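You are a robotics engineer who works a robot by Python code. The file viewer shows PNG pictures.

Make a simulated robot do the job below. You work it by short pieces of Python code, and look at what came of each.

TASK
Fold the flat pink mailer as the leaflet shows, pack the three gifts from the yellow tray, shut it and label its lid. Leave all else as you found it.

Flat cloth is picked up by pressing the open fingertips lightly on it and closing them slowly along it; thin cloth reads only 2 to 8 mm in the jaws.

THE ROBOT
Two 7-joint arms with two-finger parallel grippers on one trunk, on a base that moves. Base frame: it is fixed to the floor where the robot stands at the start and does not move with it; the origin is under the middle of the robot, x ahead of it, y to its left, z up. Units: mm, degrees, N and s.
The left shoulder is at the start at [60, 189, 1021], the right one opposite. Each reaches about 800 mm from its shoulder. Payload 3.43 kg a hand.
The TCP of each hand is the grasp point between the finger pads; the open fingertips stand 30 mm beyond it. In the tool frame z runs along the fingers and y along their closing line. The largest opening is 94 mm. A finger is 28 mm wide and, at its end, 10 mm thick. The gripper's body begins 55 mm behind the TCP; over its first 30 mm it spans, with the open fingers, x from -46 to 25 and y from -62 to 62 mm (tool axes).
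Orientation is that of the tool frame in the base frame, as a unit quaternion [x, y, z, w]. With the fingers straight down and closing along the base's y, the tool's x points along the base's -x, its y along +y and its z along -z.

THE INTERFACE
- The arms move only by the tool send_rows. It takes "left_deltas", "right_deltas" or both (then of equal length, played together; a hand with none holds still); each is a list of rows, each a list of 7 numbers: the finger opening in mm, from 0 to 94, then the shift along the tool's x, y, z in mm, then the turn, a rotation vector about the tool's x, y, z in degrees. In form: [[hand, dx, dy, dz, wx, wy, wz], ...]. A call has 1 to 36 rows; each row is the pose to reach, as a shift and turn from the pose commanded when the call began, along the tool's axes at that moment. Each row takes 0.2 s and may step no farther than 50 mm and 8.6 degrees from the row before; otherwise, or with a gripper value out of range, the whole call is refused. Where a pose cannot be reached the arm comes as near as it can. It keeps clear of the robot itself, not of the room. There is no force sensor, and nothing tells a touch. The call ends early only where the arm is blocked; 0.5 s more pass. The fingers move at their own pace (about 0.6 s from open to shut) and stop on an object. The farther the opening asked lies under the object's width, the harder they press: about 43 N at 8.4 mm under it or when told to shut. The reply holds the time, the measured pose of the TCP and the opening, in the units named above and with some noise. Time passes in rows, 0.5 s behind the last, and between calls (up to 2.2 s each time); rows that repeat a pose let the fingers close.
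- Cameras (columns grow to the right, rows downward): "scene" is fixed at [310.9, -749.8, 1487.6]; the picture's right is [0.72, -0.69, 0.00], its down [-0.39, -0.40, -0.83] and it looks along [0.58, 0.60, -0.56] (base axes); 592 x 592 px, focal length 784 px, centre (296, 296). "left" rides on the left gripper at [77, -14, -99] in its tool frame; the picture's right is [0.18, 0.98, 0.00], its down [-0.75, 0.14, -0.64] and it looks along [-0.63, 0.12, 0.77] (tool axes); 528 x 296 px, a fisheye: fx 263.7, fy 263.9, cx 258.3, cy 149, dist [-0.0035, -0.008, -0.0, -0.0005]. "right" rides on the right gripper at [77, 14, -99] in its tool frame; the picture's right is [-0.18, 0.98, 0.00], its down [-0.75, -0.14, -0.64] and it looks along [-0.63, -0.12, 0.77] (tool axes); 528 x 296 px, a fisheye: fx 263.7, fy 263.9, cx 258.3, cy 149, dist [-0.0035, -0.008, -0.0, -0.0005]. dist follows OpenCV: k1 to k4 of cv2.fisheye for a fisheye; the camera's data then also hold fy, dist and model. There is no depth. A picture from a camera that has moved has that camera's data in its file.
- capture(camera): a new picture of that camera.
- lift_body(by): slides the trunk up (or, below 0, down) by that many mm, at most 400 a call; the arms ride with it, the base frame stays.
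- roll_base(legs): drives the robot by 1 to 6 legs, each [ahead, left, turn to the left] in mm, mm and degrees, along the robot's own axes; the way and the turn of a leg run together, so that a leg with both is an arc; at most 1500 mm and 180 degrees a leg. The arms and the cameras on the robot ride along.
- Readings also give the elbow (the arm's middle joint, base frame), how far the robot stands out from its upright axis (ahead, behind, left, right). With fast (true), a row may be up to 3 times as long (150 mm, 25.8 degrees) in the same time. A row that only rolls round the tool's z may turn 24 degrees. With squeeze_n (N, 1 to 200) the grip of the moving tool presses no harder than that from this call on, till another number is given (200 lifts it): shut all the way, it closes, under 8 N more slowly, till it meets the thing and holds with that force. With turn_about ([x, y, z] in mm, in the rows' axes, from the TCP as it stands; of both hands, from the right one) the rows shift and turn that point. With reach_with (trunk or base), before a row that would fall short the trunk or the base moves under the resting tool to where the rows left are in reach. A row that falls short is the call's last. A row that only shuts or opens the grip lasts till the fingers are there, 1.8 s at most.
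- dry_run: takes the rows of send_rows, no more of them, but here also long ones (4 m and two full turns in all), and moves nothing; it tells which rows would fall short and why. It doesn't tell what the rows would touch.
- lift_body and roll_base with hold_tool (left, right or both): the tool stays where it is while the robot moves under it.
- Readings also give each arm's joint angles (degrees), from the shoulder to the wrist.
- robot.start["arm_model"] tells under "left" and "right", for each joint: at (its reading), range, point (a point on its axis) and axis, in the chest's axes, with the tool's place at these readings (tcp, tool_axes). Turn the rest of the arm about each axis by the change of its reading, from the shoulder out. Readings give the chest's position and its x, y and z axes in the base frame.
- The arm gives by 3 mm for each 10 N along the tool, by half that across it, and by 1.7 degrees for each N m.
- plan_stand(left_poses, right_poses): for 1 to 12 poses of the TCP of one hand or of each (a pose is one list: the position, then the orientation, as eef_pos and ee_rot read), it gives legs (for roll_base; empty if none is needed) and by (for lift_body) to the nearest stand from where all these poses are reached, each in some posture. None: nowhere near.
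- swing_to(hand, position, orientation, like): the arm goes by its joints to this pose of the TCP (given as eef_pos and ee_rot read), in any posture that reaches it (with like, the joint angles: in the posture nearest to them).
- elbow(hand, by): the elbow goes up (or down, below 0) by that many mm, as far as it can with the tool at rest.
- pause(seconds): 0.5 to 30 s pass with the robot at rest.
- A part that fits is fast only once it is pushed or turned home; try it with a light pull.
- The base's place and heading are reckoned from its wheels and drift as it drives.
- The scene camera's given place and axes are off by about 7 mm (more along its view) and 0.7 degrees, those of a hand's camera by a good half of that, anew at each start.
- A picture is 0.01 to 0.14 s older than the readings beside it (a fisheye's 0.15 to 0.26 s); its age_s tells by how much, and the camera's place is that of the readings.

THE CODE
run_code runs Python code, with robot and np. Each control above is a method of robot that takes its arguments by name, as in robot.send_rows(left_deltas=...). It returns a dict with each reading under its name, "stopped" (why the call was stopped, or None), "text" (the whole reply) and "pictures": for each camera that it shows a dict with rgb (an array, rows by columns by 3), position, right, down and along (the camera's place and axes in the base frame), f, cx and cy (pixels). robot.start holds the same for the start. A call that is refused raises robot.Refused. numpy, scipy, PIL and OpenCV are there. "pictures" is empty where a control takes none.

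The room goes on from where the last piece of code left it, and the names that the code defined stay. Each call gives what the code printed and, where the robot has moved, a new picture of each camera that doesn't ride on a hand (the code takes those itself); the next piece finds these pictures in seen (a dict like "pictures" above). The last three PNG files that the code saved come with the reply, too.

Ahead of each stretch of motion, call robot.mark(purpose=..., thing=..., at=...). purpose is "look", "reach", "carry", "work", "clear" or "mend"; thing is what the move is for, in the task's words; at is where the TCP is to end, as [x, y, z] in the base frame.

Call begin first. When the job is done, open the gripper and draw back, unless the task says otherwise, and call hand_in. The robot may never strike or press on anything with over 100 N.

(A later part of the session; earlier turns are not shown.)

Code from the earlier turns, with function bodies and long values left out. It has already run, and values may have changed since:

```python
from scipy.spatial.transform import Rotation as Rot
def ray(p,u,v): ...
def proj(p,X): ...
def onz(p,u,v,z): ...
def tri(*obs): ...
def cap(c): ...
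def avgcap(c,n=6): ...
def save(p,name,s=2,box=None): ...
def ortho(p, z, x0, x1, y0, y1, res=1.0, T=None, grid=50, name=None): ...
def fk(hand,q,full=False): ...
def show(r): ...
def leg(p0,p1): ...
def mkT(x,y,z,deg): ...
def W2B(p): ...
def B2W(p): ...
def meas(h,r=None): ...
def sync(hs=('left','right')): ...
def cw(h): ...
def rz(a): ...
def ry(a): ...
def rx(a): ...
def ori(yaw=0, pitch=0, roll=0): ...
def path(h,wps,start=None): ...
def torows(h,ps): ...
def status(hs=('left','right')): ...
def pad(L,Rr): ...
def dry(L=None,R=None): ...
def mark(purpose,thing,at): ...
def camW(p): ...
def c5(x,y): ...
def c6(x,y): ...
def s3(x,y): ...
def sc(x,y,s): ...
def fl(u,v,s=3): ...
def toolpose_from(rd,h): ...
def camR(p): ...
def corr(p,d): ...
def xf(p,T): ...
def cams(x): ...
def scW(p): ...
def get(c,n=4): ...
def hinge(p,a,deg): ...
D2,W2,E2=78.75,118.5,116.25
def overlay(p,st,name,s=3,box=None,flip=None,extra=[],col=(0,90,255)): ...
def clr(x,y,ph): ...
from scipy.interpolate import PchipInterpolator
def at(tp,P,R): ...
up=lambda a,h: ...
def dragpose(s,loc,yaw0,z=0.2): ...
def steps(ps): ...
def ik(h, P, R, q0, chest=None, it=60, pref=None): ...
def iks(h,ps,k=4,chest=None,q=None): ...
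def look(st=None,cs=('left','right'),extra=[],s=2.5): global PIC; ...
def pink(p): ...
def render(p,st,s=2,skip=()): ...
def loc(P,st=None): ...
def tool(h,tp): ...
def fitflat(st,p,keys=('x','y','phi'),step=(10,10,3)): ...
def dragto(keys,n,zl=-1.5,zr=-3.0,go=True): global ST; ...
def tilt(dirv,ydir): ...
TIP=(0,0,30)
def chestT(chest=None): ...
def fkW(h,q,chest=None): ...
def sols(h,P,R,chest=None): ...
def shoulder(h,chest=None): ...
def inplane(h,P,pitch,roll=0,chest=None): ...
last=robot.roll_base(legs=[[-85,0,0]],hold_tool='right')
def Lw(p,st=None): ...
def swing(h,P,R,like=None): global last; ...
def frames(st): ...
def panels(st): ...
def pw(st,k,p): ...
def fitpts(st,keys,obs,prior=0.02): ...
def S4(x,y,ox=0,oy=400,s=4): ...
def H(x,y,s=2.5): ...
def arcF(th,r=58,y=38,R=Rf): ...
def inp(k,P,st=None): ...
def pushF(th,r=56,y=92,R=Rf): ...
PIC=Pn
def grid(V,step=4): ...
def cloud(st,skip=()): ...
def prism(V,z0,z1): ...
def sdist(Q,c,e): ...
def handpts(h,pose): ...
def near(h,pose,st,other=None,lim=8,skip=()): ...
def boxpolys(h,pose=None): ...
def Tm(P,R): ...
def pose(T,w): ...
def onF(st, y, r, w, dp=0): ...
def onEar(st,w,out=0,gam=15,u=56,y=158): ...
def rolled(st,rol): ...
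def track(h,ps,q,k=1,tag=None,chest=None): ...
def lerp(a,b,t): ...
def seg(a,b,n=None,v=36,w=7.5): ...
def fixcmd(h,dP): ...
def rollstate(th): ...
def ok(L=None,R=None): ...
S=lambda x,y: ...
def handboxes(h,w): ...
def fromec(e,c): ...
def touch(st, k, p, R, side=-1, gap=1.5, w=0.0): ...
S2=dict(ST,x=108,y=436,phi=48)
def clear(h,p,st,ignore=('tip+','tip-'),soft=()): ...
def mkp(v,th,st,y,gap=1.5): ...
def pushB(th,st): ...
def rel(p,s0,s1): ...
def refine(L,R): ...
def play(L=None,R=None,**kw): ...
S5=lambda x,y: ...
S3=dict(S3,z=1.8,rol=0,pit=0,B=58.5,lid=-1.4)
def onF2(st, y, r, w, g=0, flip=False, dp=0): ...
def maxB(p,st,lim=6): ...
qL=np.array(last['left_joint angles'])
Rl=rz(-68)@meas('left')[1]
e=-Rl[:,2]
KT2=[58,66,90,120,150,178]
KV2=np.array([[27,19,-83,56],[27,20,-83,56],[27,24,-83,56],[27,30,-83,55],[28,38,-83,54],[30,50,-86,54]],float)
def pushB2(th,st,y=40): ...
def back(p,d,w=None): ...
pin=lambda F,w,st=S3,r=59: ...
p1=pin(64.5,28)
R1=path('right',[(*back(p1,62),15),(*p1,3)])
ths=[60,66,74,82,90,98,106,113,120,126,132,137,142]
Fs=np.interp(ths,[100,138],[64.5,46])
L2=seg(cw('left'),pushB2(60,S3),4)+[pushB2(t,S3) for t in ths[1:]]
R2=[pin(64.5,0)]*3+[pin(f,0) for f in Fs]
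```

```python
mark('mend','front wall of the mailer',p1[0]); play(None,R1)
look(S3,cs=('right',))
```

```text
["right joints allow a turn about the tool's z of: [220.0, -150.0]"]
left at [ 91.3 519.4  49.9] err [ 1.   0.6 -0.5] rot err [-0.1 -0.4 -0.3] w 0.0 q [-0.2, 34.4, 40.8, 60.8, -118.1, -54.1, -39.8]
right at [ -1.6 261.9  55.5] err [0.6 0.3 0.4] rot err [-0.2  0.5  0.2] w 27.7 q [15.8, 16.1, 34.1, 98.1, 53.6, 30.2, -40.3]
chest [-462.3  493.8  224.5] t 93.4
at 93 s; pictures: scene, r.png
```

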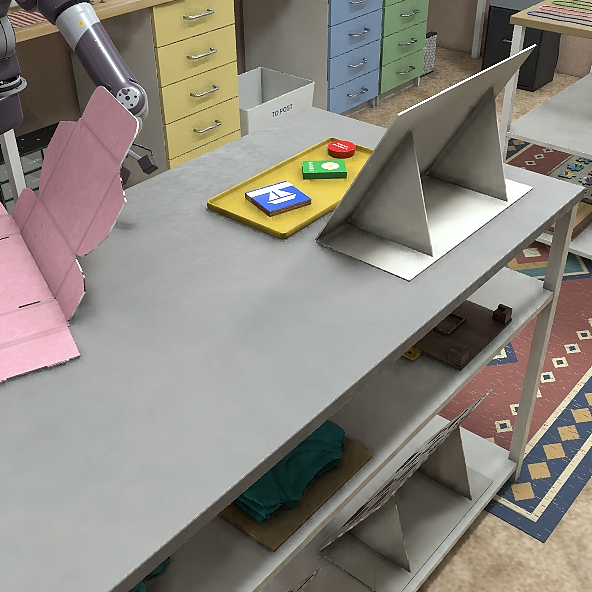

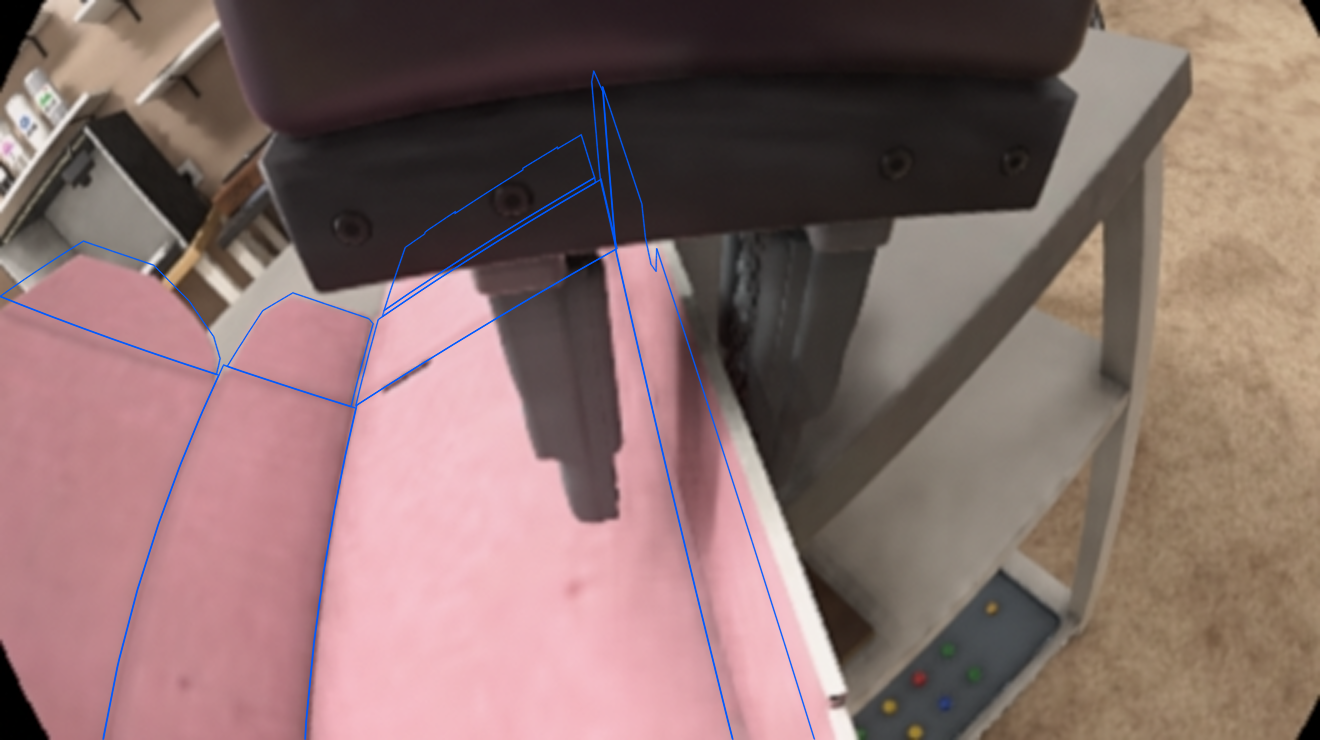

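```python
mark('work','back wall of the mailer',L2[-1][0])
play(None,[(*cw('right')[:2],0)],quiet=True)
play(L2,R2)
S4_=dict(S3,B=142,F=46,lid=0)
look(S4_,cs=('scene','left','right'))
```

```text
["right joints allow a turn about the tool's z of: [220.0, -150.0]"]
["left joints allow a turn about the tool's z of: [140.0, -220.0]", "right joints allow a turn about the tool's z of: [240.0, -130.0]"]
left at [ 60.8 420.6  62.1] err [0.8 5.9 2. ] rot err [ 0.4 -0.1 -0. ] w 0.0 q [-10.6, 32.3, 43.7, 62.7, -104.5, -52.7, -45.3]
right at [ -7.2 245.9  46.6] err [ 0.8 -1.3  2.4] rot err [-1.1  0.4  0.5] w 6.9 q [27.1, 18.8, 42.8, 91.3, 70.1, 46.9, -62.5]
chest [-462.7  494.1  224.6] t 97.6
at 98 s; pictures: scene, s.png, l.png, r.png
```

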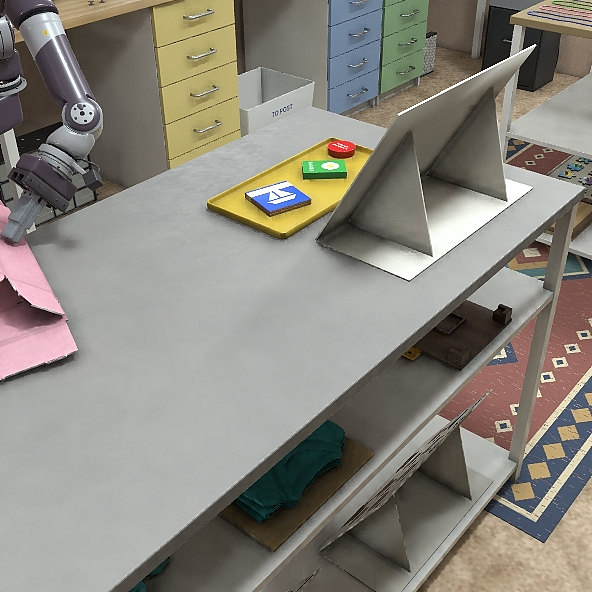

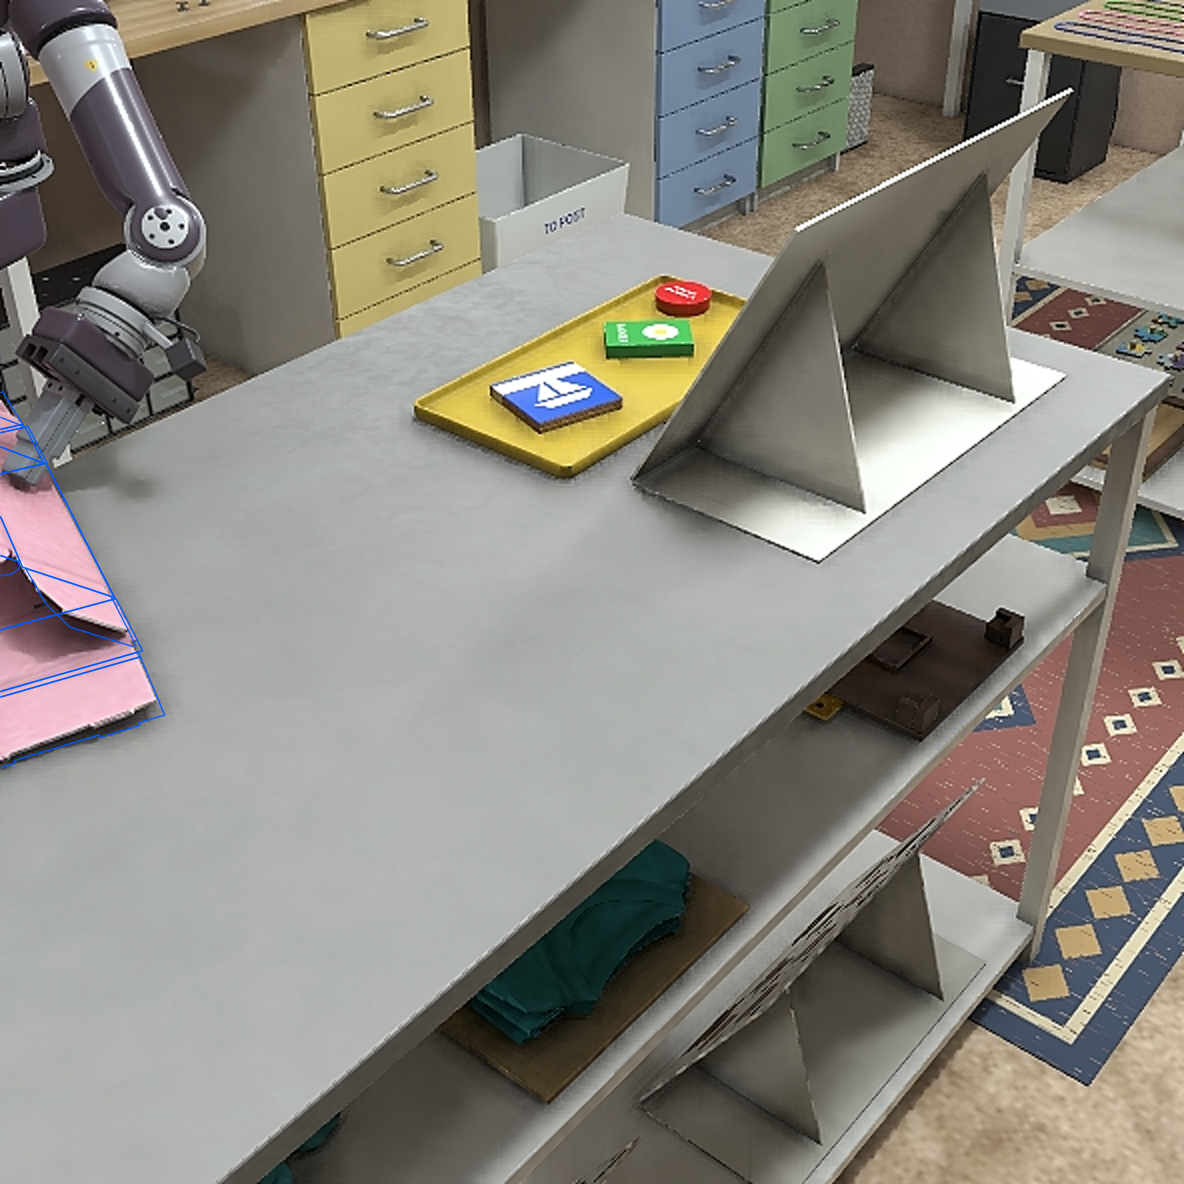

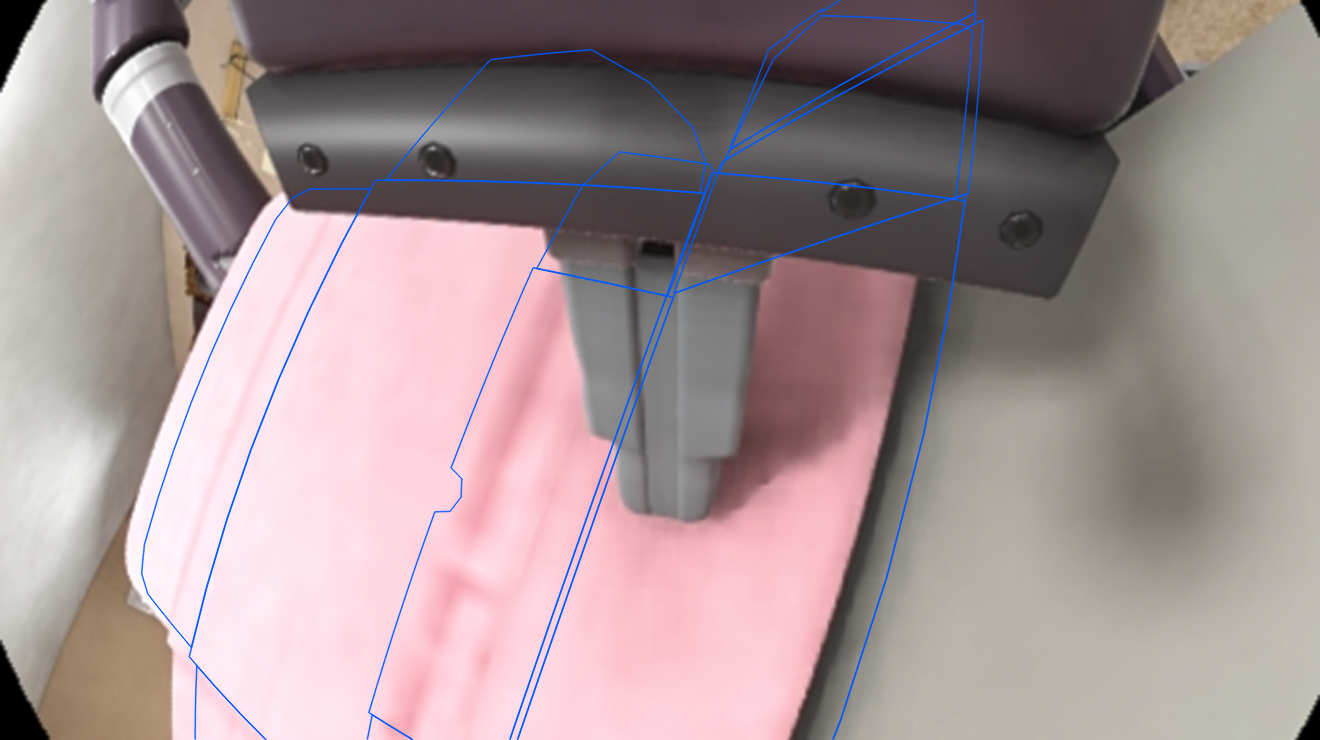

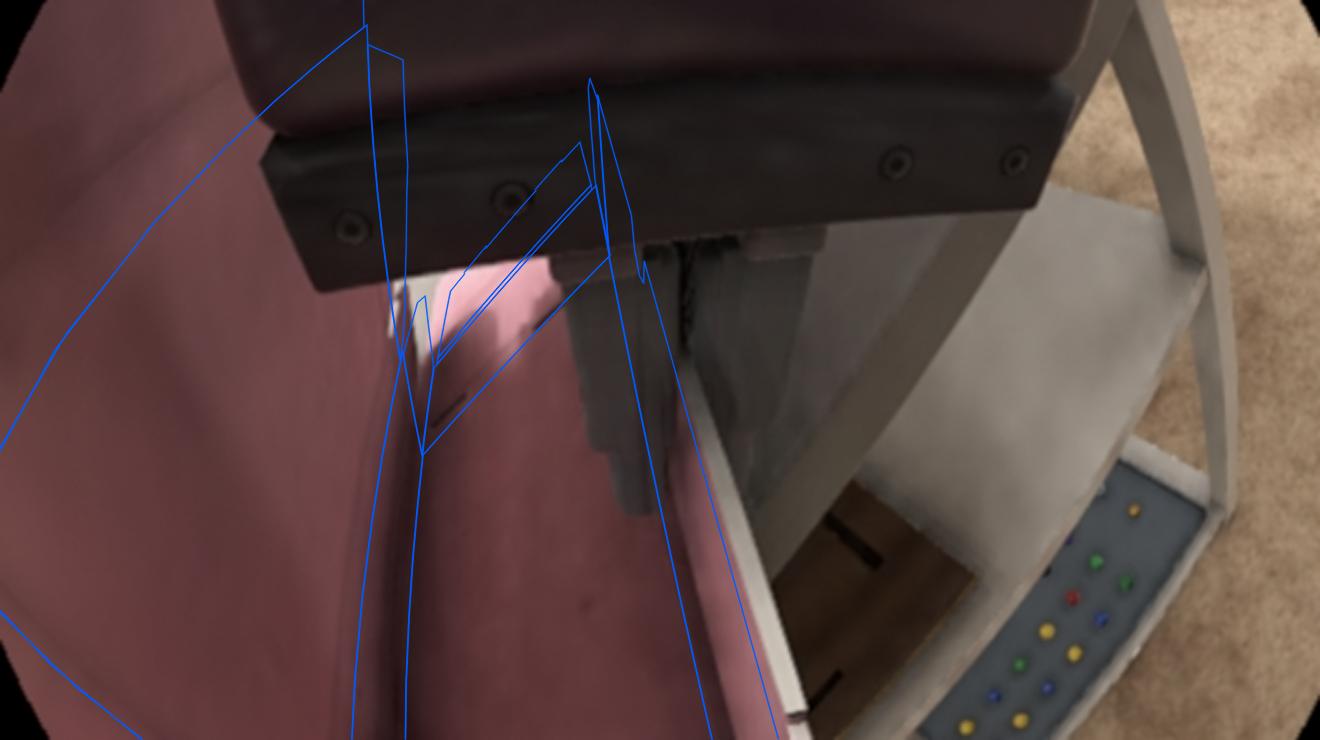

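```python
r=robot.capture(camera='scene'); print([k for k in r.keys()])
print(r['text'][:900])
overlay(PIC['scene'],S4_,'s.png',s=6,box=(0,1000,800,2400))
overlay(PIC['left'],None,'l.png')
```

```text
['stopped', 'text', 'taken', 'pictures']
taken
at 98 s; pictures: s.png, l.png
```

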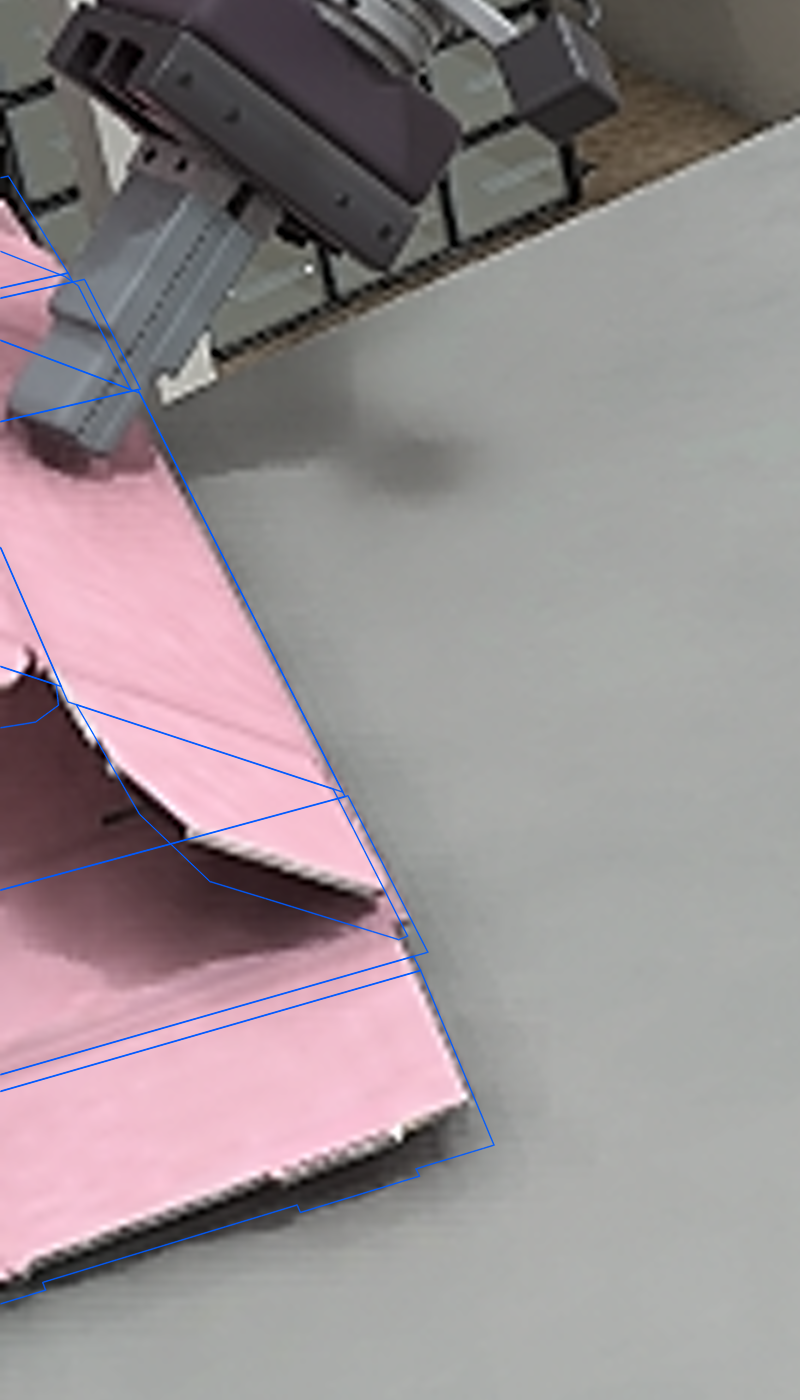

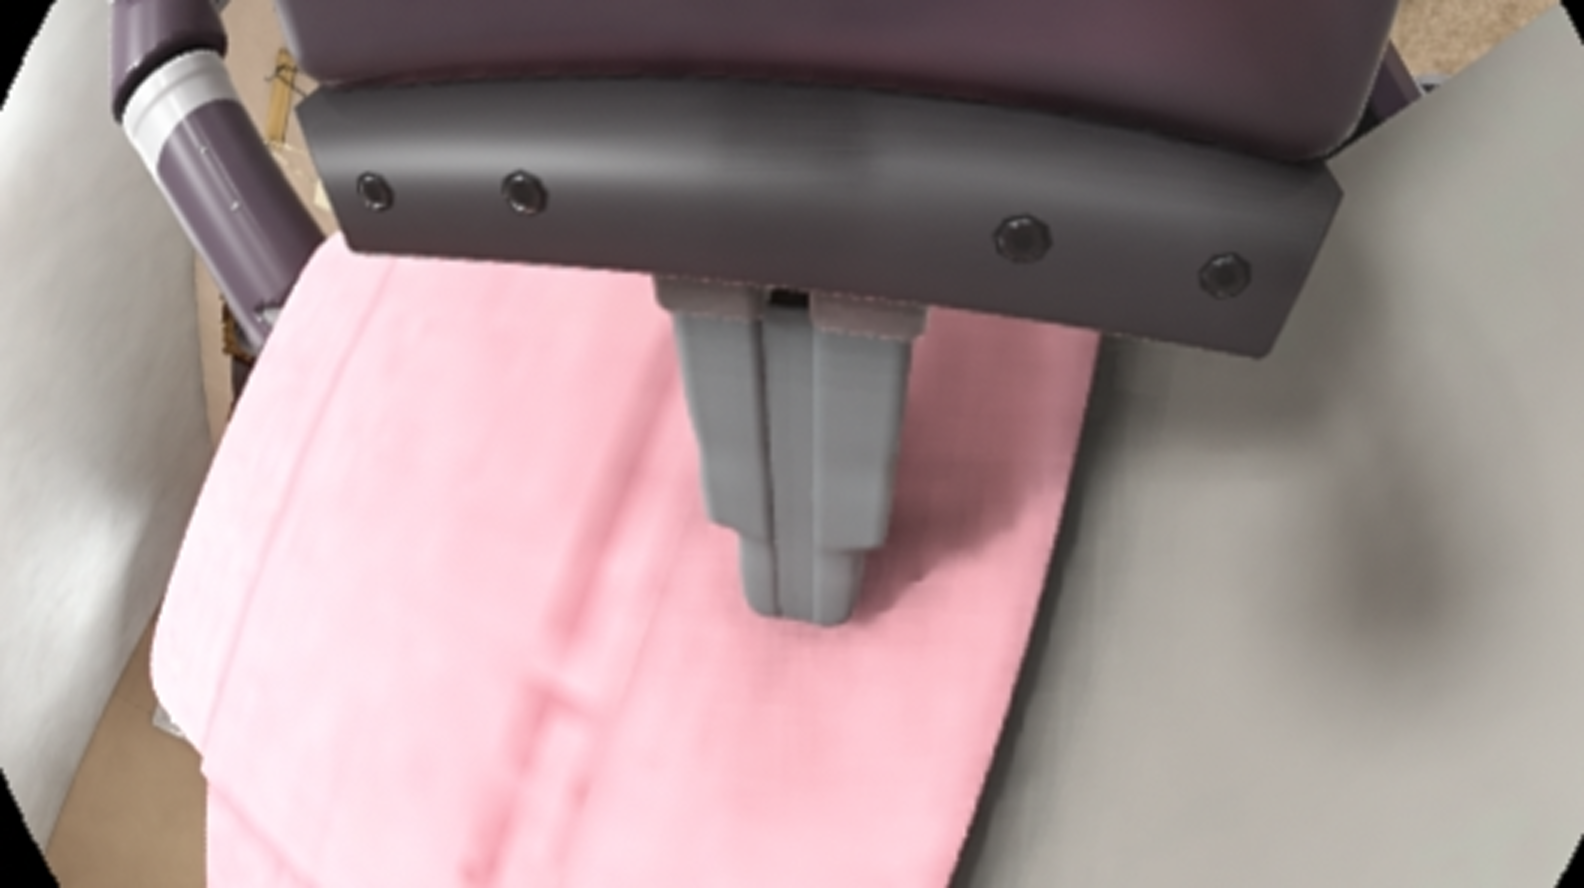

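```python
S6=lambda x,y,oy=1000:((x+0.5)/6-.5,(y+oy+0.5)/6-.5)
obs=[('scene','iR',(73,-275.5),S6(467,1100)),('scene','eBR',(83,-190),S6(383,897)),('scene','eBR',(135,-191.5),S6(187,836)),('scene','oR',(79.5,-194.5),S6(405,925)),
('scene','base',(28,-112.3),S6(103,822)),('scene','B',(153.7,-116.2),S6(56,682)),('scene','B',(78.8,-116.2),S6(322,758)),
('left','lid',(307.5,-106),H(205,768,3)),('right','base',(55,-112.3),H(433,427)),('right','base',(28,-112.3),H(466,396)),('right','base',(-28,-112.3),H(535,328))]
S5_=fitpts(S4_,['x','y','phi','z','pit','rol','B','lid'],obs,prior=0.1)
print('tip in B',inp('B',tool('left',TIP),S5_),'R tcp in F',inp('F',meas('right')[0],S5_))
print(near('right',meas('right'),S5_,lim=25,skip=('F',)))
look(S5_,cs=('left','right'))
```

```text
{'x': 71.7, 'y': 338.8, 'phi': 68.5, 'z': 5.1, 'F': 46, 'rol': -1.2, 'pit': 3.5, 'B': 137.7, 'lid': 1.2, 'oL': 0, 'oR': 0, 'eBR': 0, 'dR': 0, 'eBL': 0} res [1.4 1.  0.8 1.5 2.1 3.3 0.8 0.9 0.2 1.  0.7]
tip in B [122.7  28.3  -9.8] R tcp in F [-137.7   38.3    9.9]
body/tuck:20 tip-/table:15
at 98 s; pictures: l.png, r.png
```

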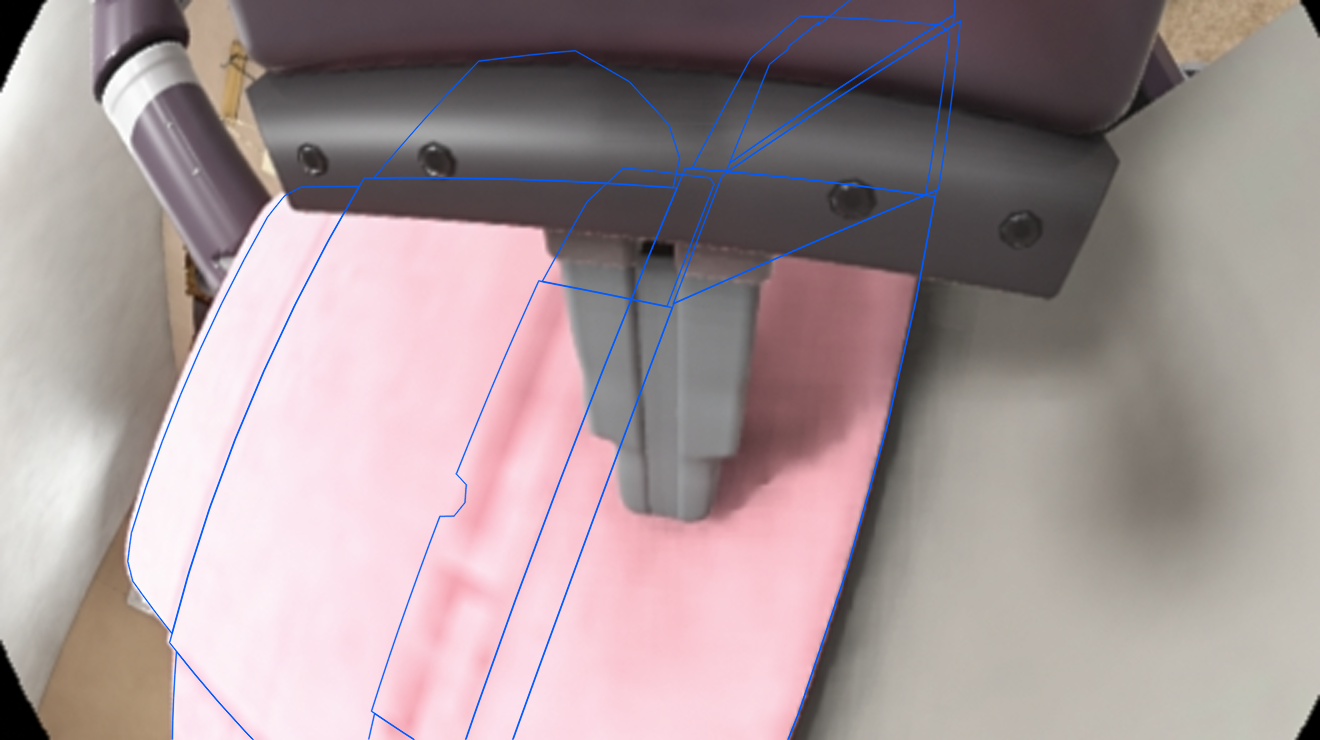

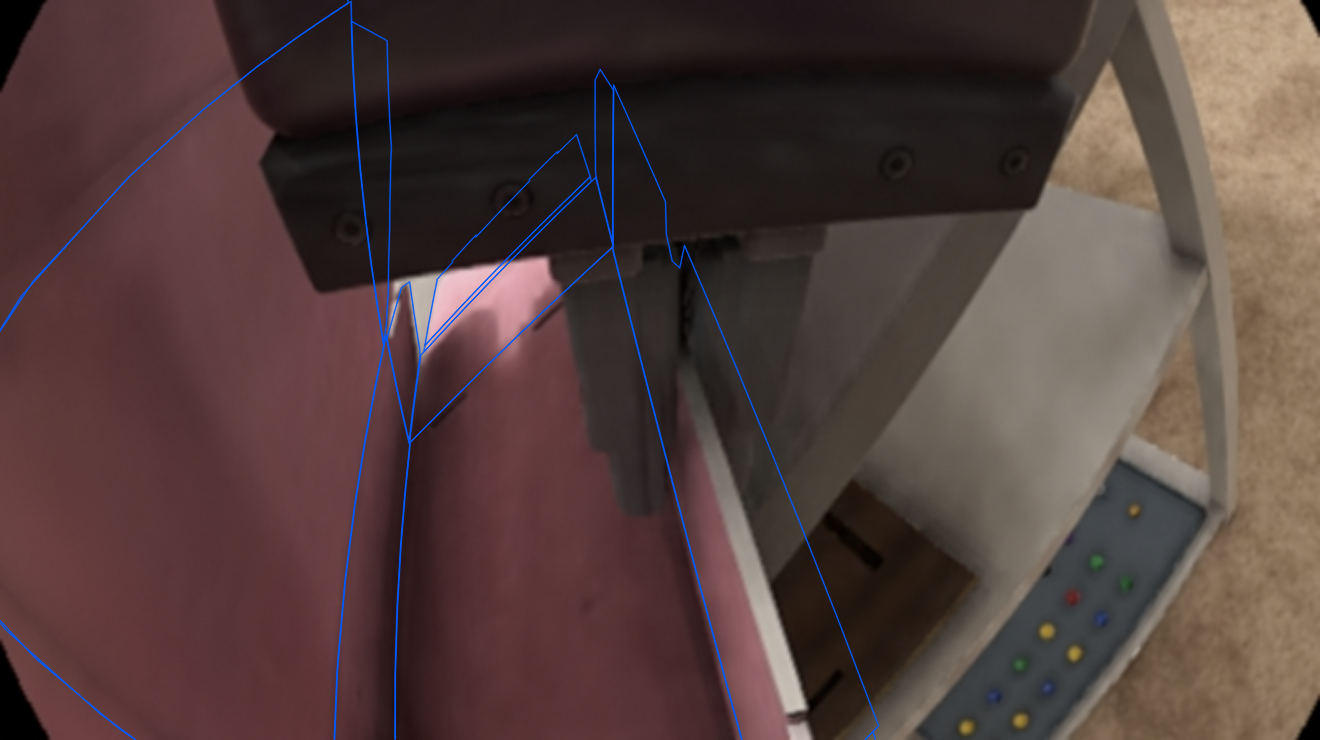

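```python
S6_=dict(S3,x=71.7,y=338.8,phi=68.5)
KV2[:,3]=[56,56,54,50,49,50]
pc=cw('right'); Pm,Rm,_=meas('right')
ax=rz(68.5)@np.array([0,1,0.]); hp=Lw([-D2,0,2],S6_)
def rotF(p,d): 
    Q=Rot.from_rotvec(ax*np.radians(d)).as_matrix(); return (hp+Q@(p[0]-hp),Q@p[1],p[2])
pa=rotF(pc,-4); nF=rz(68.5)@np.array([np.sin(np.radians(43)),0,np.cos(np.radians(43))])
pb=(pa[0]-nF*9,pa[1],26); pcx=(pb[0]-pa[1][:,2]*50-nF*4,pa[1],26)
Rpark=rotF(pc,12)[1]
pd=(Lw([-262,42,78],S6_),Rpark,0)
R3=seg(pc,pa,3)+seg(pa,pb,2)+seg(pb,pcx,3)+seg(pcx,pd,4)
th3=[143,143,143,144,144,145,146,148,151,154,157,160]
L3=seg(cw('left'),pushB2(143,S6_,34),3)+[pushB2(t,S6_,34) for t in th3[3:]]
for t,pl,pr in zip(th3,L3,R3):
    s=dict(S6_,B=t,F=44,lid=0); print(t,loc(pl[0],S6_).round(),loc(pr[0],S6_).round(),near('left',pl,s,lim=8,skip=('B',)),'|',near('right',pr,s,lim=14,skip=('F',)))
iks('right',R3,3); print(ok(L3,R3))
for t in (165,172,178): print(near('right',pd,dict(S6_,B=t,F=55,lid=160-t-5),lim=25))
```

```text
143 [66. 36. 59.] [-115.   41.   43.]  | 
143 [65. 34. 58.] [-116.   41.   43.]  | 
143 [64. 32. 57.] [-117.   41.   42.]  | tip-/table:14
144 [64. 32. 56.] [-120.   41.   38.]  | tip-/table:6
144 [64. 32. 56.] [-123.   41.   35.]  | tip-/table:-1
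145 [63. 32. 56.] [-137.   44.   45.]  | tip-/table:9
146 [62. 32. 55.] [-150.   47.   55.]  | 
148 [61. 32. 54.] [-163.   50.   65.]  | body/tuck:11
151 [59. 32. 52.] [-188.   48.   68.]  | body/tuck:6
154 [57. 32. 51.] [-212.   46.   72.]  | 
157 [55. 32. 49.] [-237.   44.   75.]  | 
160 [53. 32. 47.] [-262.   42.   78.]  | 
right 2 [ -9. 244.  42.] [ 29.  32.  24. 104.  77.  50. -72.] 0.0
right 5 [-19. 228.  45.] [ 32.  33.  21. 106.  75.  51. -73.] 0.0
right 8 [-41. 182.  68.] [ 39.  30.  18. 107.  64.  52. -67.] 0.0
right 11 [-63. 110.  78.] [ 44.  28.  16. 102.  47.  48. -58.] 0.0
True
at 98 s; pictures: scene
```

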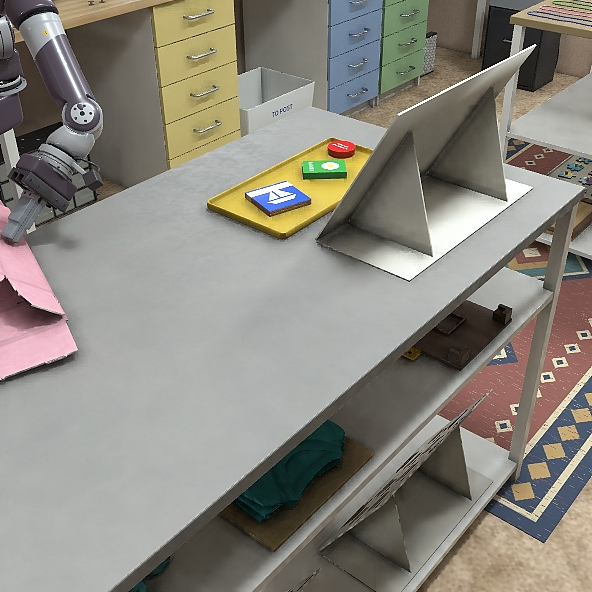

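```python
pb0=(pa[0]-nF*2,pa[1],16); pb=(pa[0]-nF*4-pa[1][:,2]*8,pa[1],20); pcx=(pa[0]-pa[1][:,2]*52-nF*12,pa[1],22)
R3=seg(pc,pa,3)+[pb0,pb]+seg(pb,pcx,3)+seg(pcx,pd,4)
th3=[143,143,143,144,144,145,146,147,148,151,155,160]
L3=seg(cw('left'),pushB2(143,S6_,34),3)+[pushB2(t,S6_,34) for t in th3[3:]]
bad=[near('right',pr,dict(S6_,B=t,F=44,lid=0),lim=6,skip=('F',)) for t,pr in zip(th3,R3)]; print(bad)
if not any(bad) and ok(L3,R3):
    mark('work','back wall of the mailer',L3[-1][0]); play(L3,R3)
    S7=dict(S6_,B=160,F=62,lid=0); look(S7,cs=('left','right'))
```

```text
['', '', '', '', '', '', '', '', '', '', '', '']
["left joints allow a turn about the tool's z of: [150.0, -220.0]", "right joints allow a turn about the tool's z of: [230.0, -120.0]"]
left at [ 63.1 400.5  56.1] err [1.9 0.9 9.3] rot err [-0.8 -0.5 -0.1] w 0.0 q [-14.4, 33.7, 42.9, 60.5, -108.0, -46.9, -38.1]
right at [-64.7 111.   82.9] err [-1.3  0.6  4.9] rot err [ 0.1  0.3 -0. ] w 0.2 q [43.8, 19.4, 33.3, 90.2, 45.0, 50.4, -54.0]
chest [-463.7  495.   228.6] t 100.9
at 102 s; pictures: scene, l.png, r.png
```

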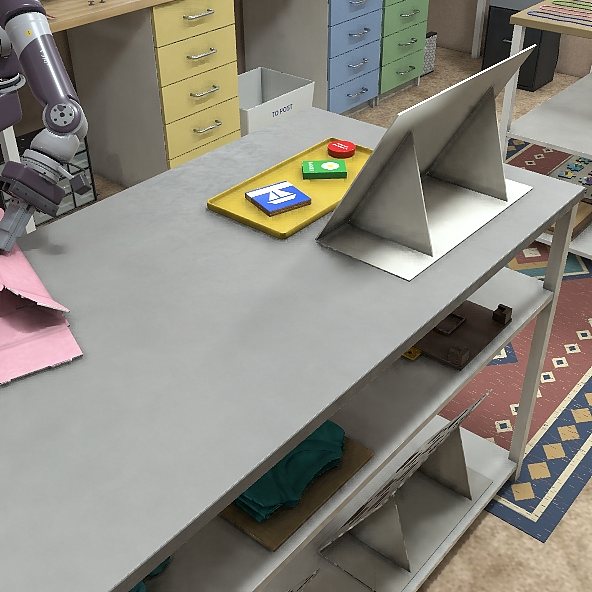

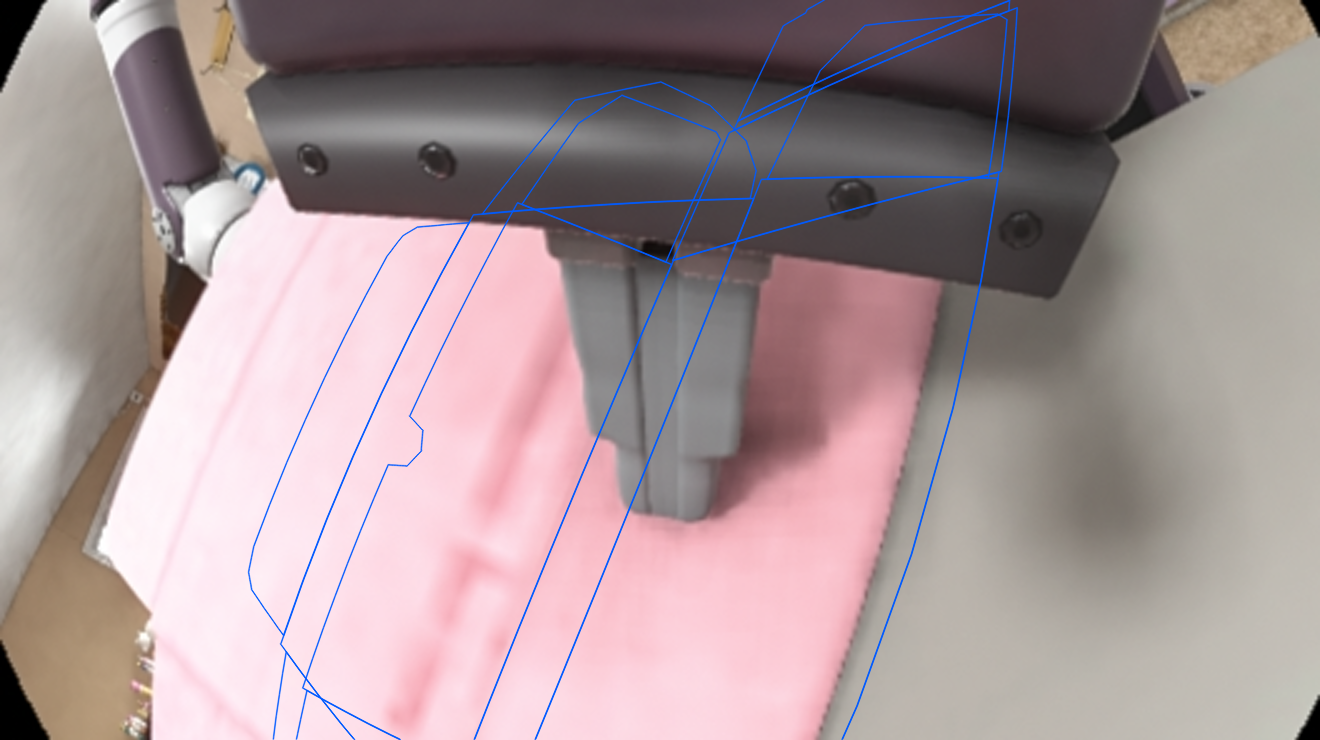

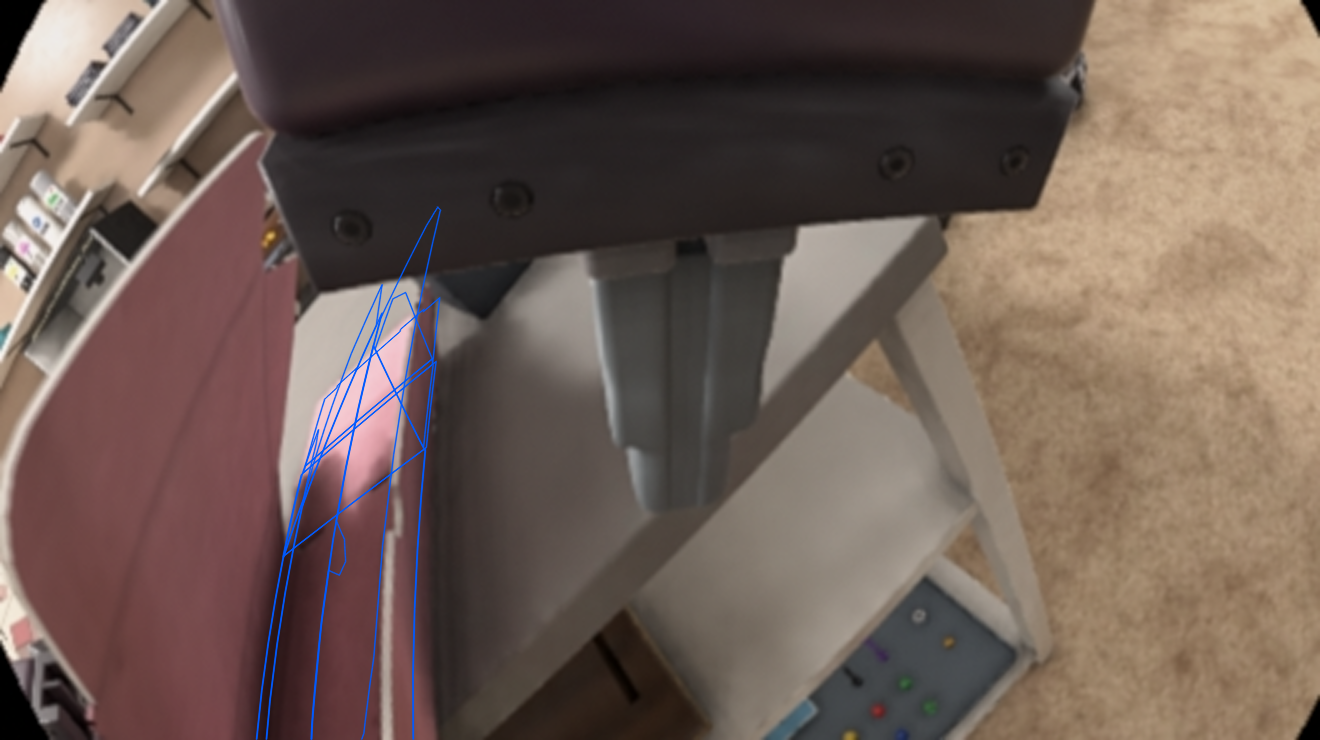

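```python
print(last['text'])
overlay(PIC['scene'],None,'s.png',s=6,box=(0,1000,800,2400))
```

```text
time: 100.9
left_eef_pos: [718.0, 350.4, 856.1]
left_ee_rot: [0.668, -0.617, -0.243, 0.338]
left_width: 0.0
left_joint angles: [-14.4, 33.7, 42.9, 60.5, -108.0, -46.9, -38.1]
left_elbow: [915.3, 587.7, 1165.1]
right_eef_pos: [420.0, 456.7, 882.9]
right_ee_rot: [0.789, 0.544, 0.095, 0.27]
right_width: 0.2
right_joint angles: [43.8, 19.4, 33.3, 90.2, 45.0, 50.4, -54.0]
right_elbow: [455.7, 664.1, 1247.6]
left joints allow a turn about the tool's z of: [150.0, -220.0]
right joints allow a turn about the tool's z of: [230.0, -120.0]
trunk travel left (down, up): [-599.0, 391.0]
robot x, y, heading: [776.1, 884.3, -87.6]
stands out: [620.0, 259.0, 268.0, 511.0]
chest position: [773.7, 882.7, 1028.6]
chest axes: [[0.0443, -0.999, -0.0002], [0.999, 0.0443, 0.0002], [-0.0002, -0.0002, 1.0]]
at 102 s; pictures: s.png
```

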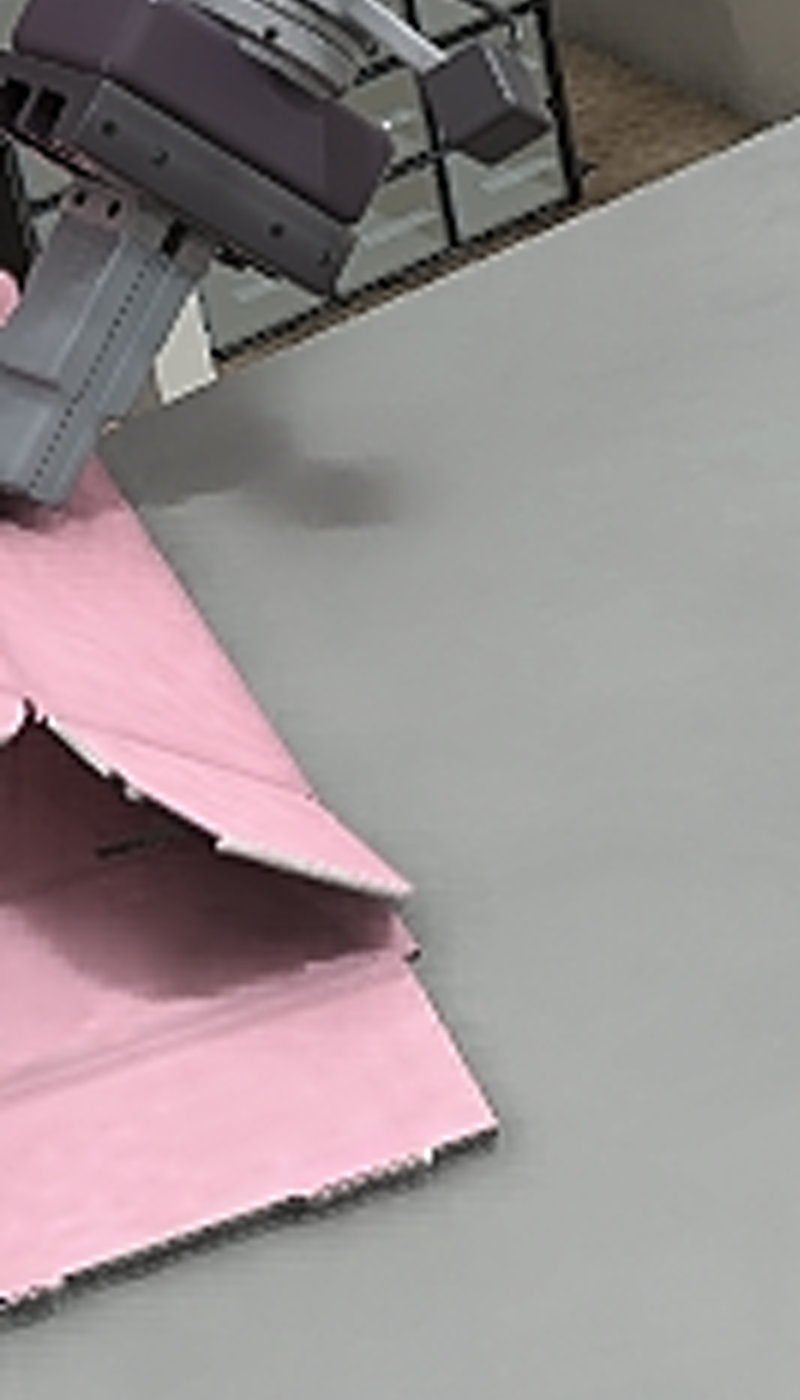

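```python
obs=[('scene','iR',(73,-275.5),S6(497,1127)),('scene','eBR',(83,-190),S6(410,890)),('scene','eBR',(135,-191.5),S6(220,843)),('scene','oR',(79.5,-194.5),S6(416,953)),
('scene','base',(28,-112.3),S6(97,857)),('scene','B',(153.7,-116.2),S6(46,720)),('scene','B',(78.8,-116.2),S6(315,797)),('scene','iR',(55,-277),S6(430,1158)),('scene','iR',(28,-277),S6(303,1200)),('scene','iR',(-28,-277),S6(62,1283)),
('left','lid',(307.5,-106),H(152,615)),('right','F',(-153.7,11),H(389,533)),('right','F',(-153.7,-11),H(397,490)),('right','iR',(73,-275.5),H(322,398)),('right','tuck',(373,-95),H(255,135))]
S7=fitpts(dict(S6_,B=146,F=58,lid=0,eBR=-15),['x','y','phi','z','pit','rol','B','lid','eBR','F'],obs,prior=0.05)
print('tip in B',inp('B',tool('left',TIP),S7))
look(S7,cs=('left','right'))
```

```text
{'x': 71.8, 'y': 328.2, 'phi': 71.4, 'z': -0.3, 'F': 49.3, 'rol': -1.4, 'pit': -0.8, 'B': 143.1, 'lid': 1.4, 'oL': 0, 'oR': 0, 'eBR': -9.4, 'dR': 0, 'eBL': 0} res [0.8 0.8 0.7 0.5 1.8 1.5 0.9 0.8 0.9 1.1 1.4 1.8 1.3 1.3 0.4]
tip in B [128.7  20.4  -9.9]
at 102 s; pictures: l.png, r.png
```

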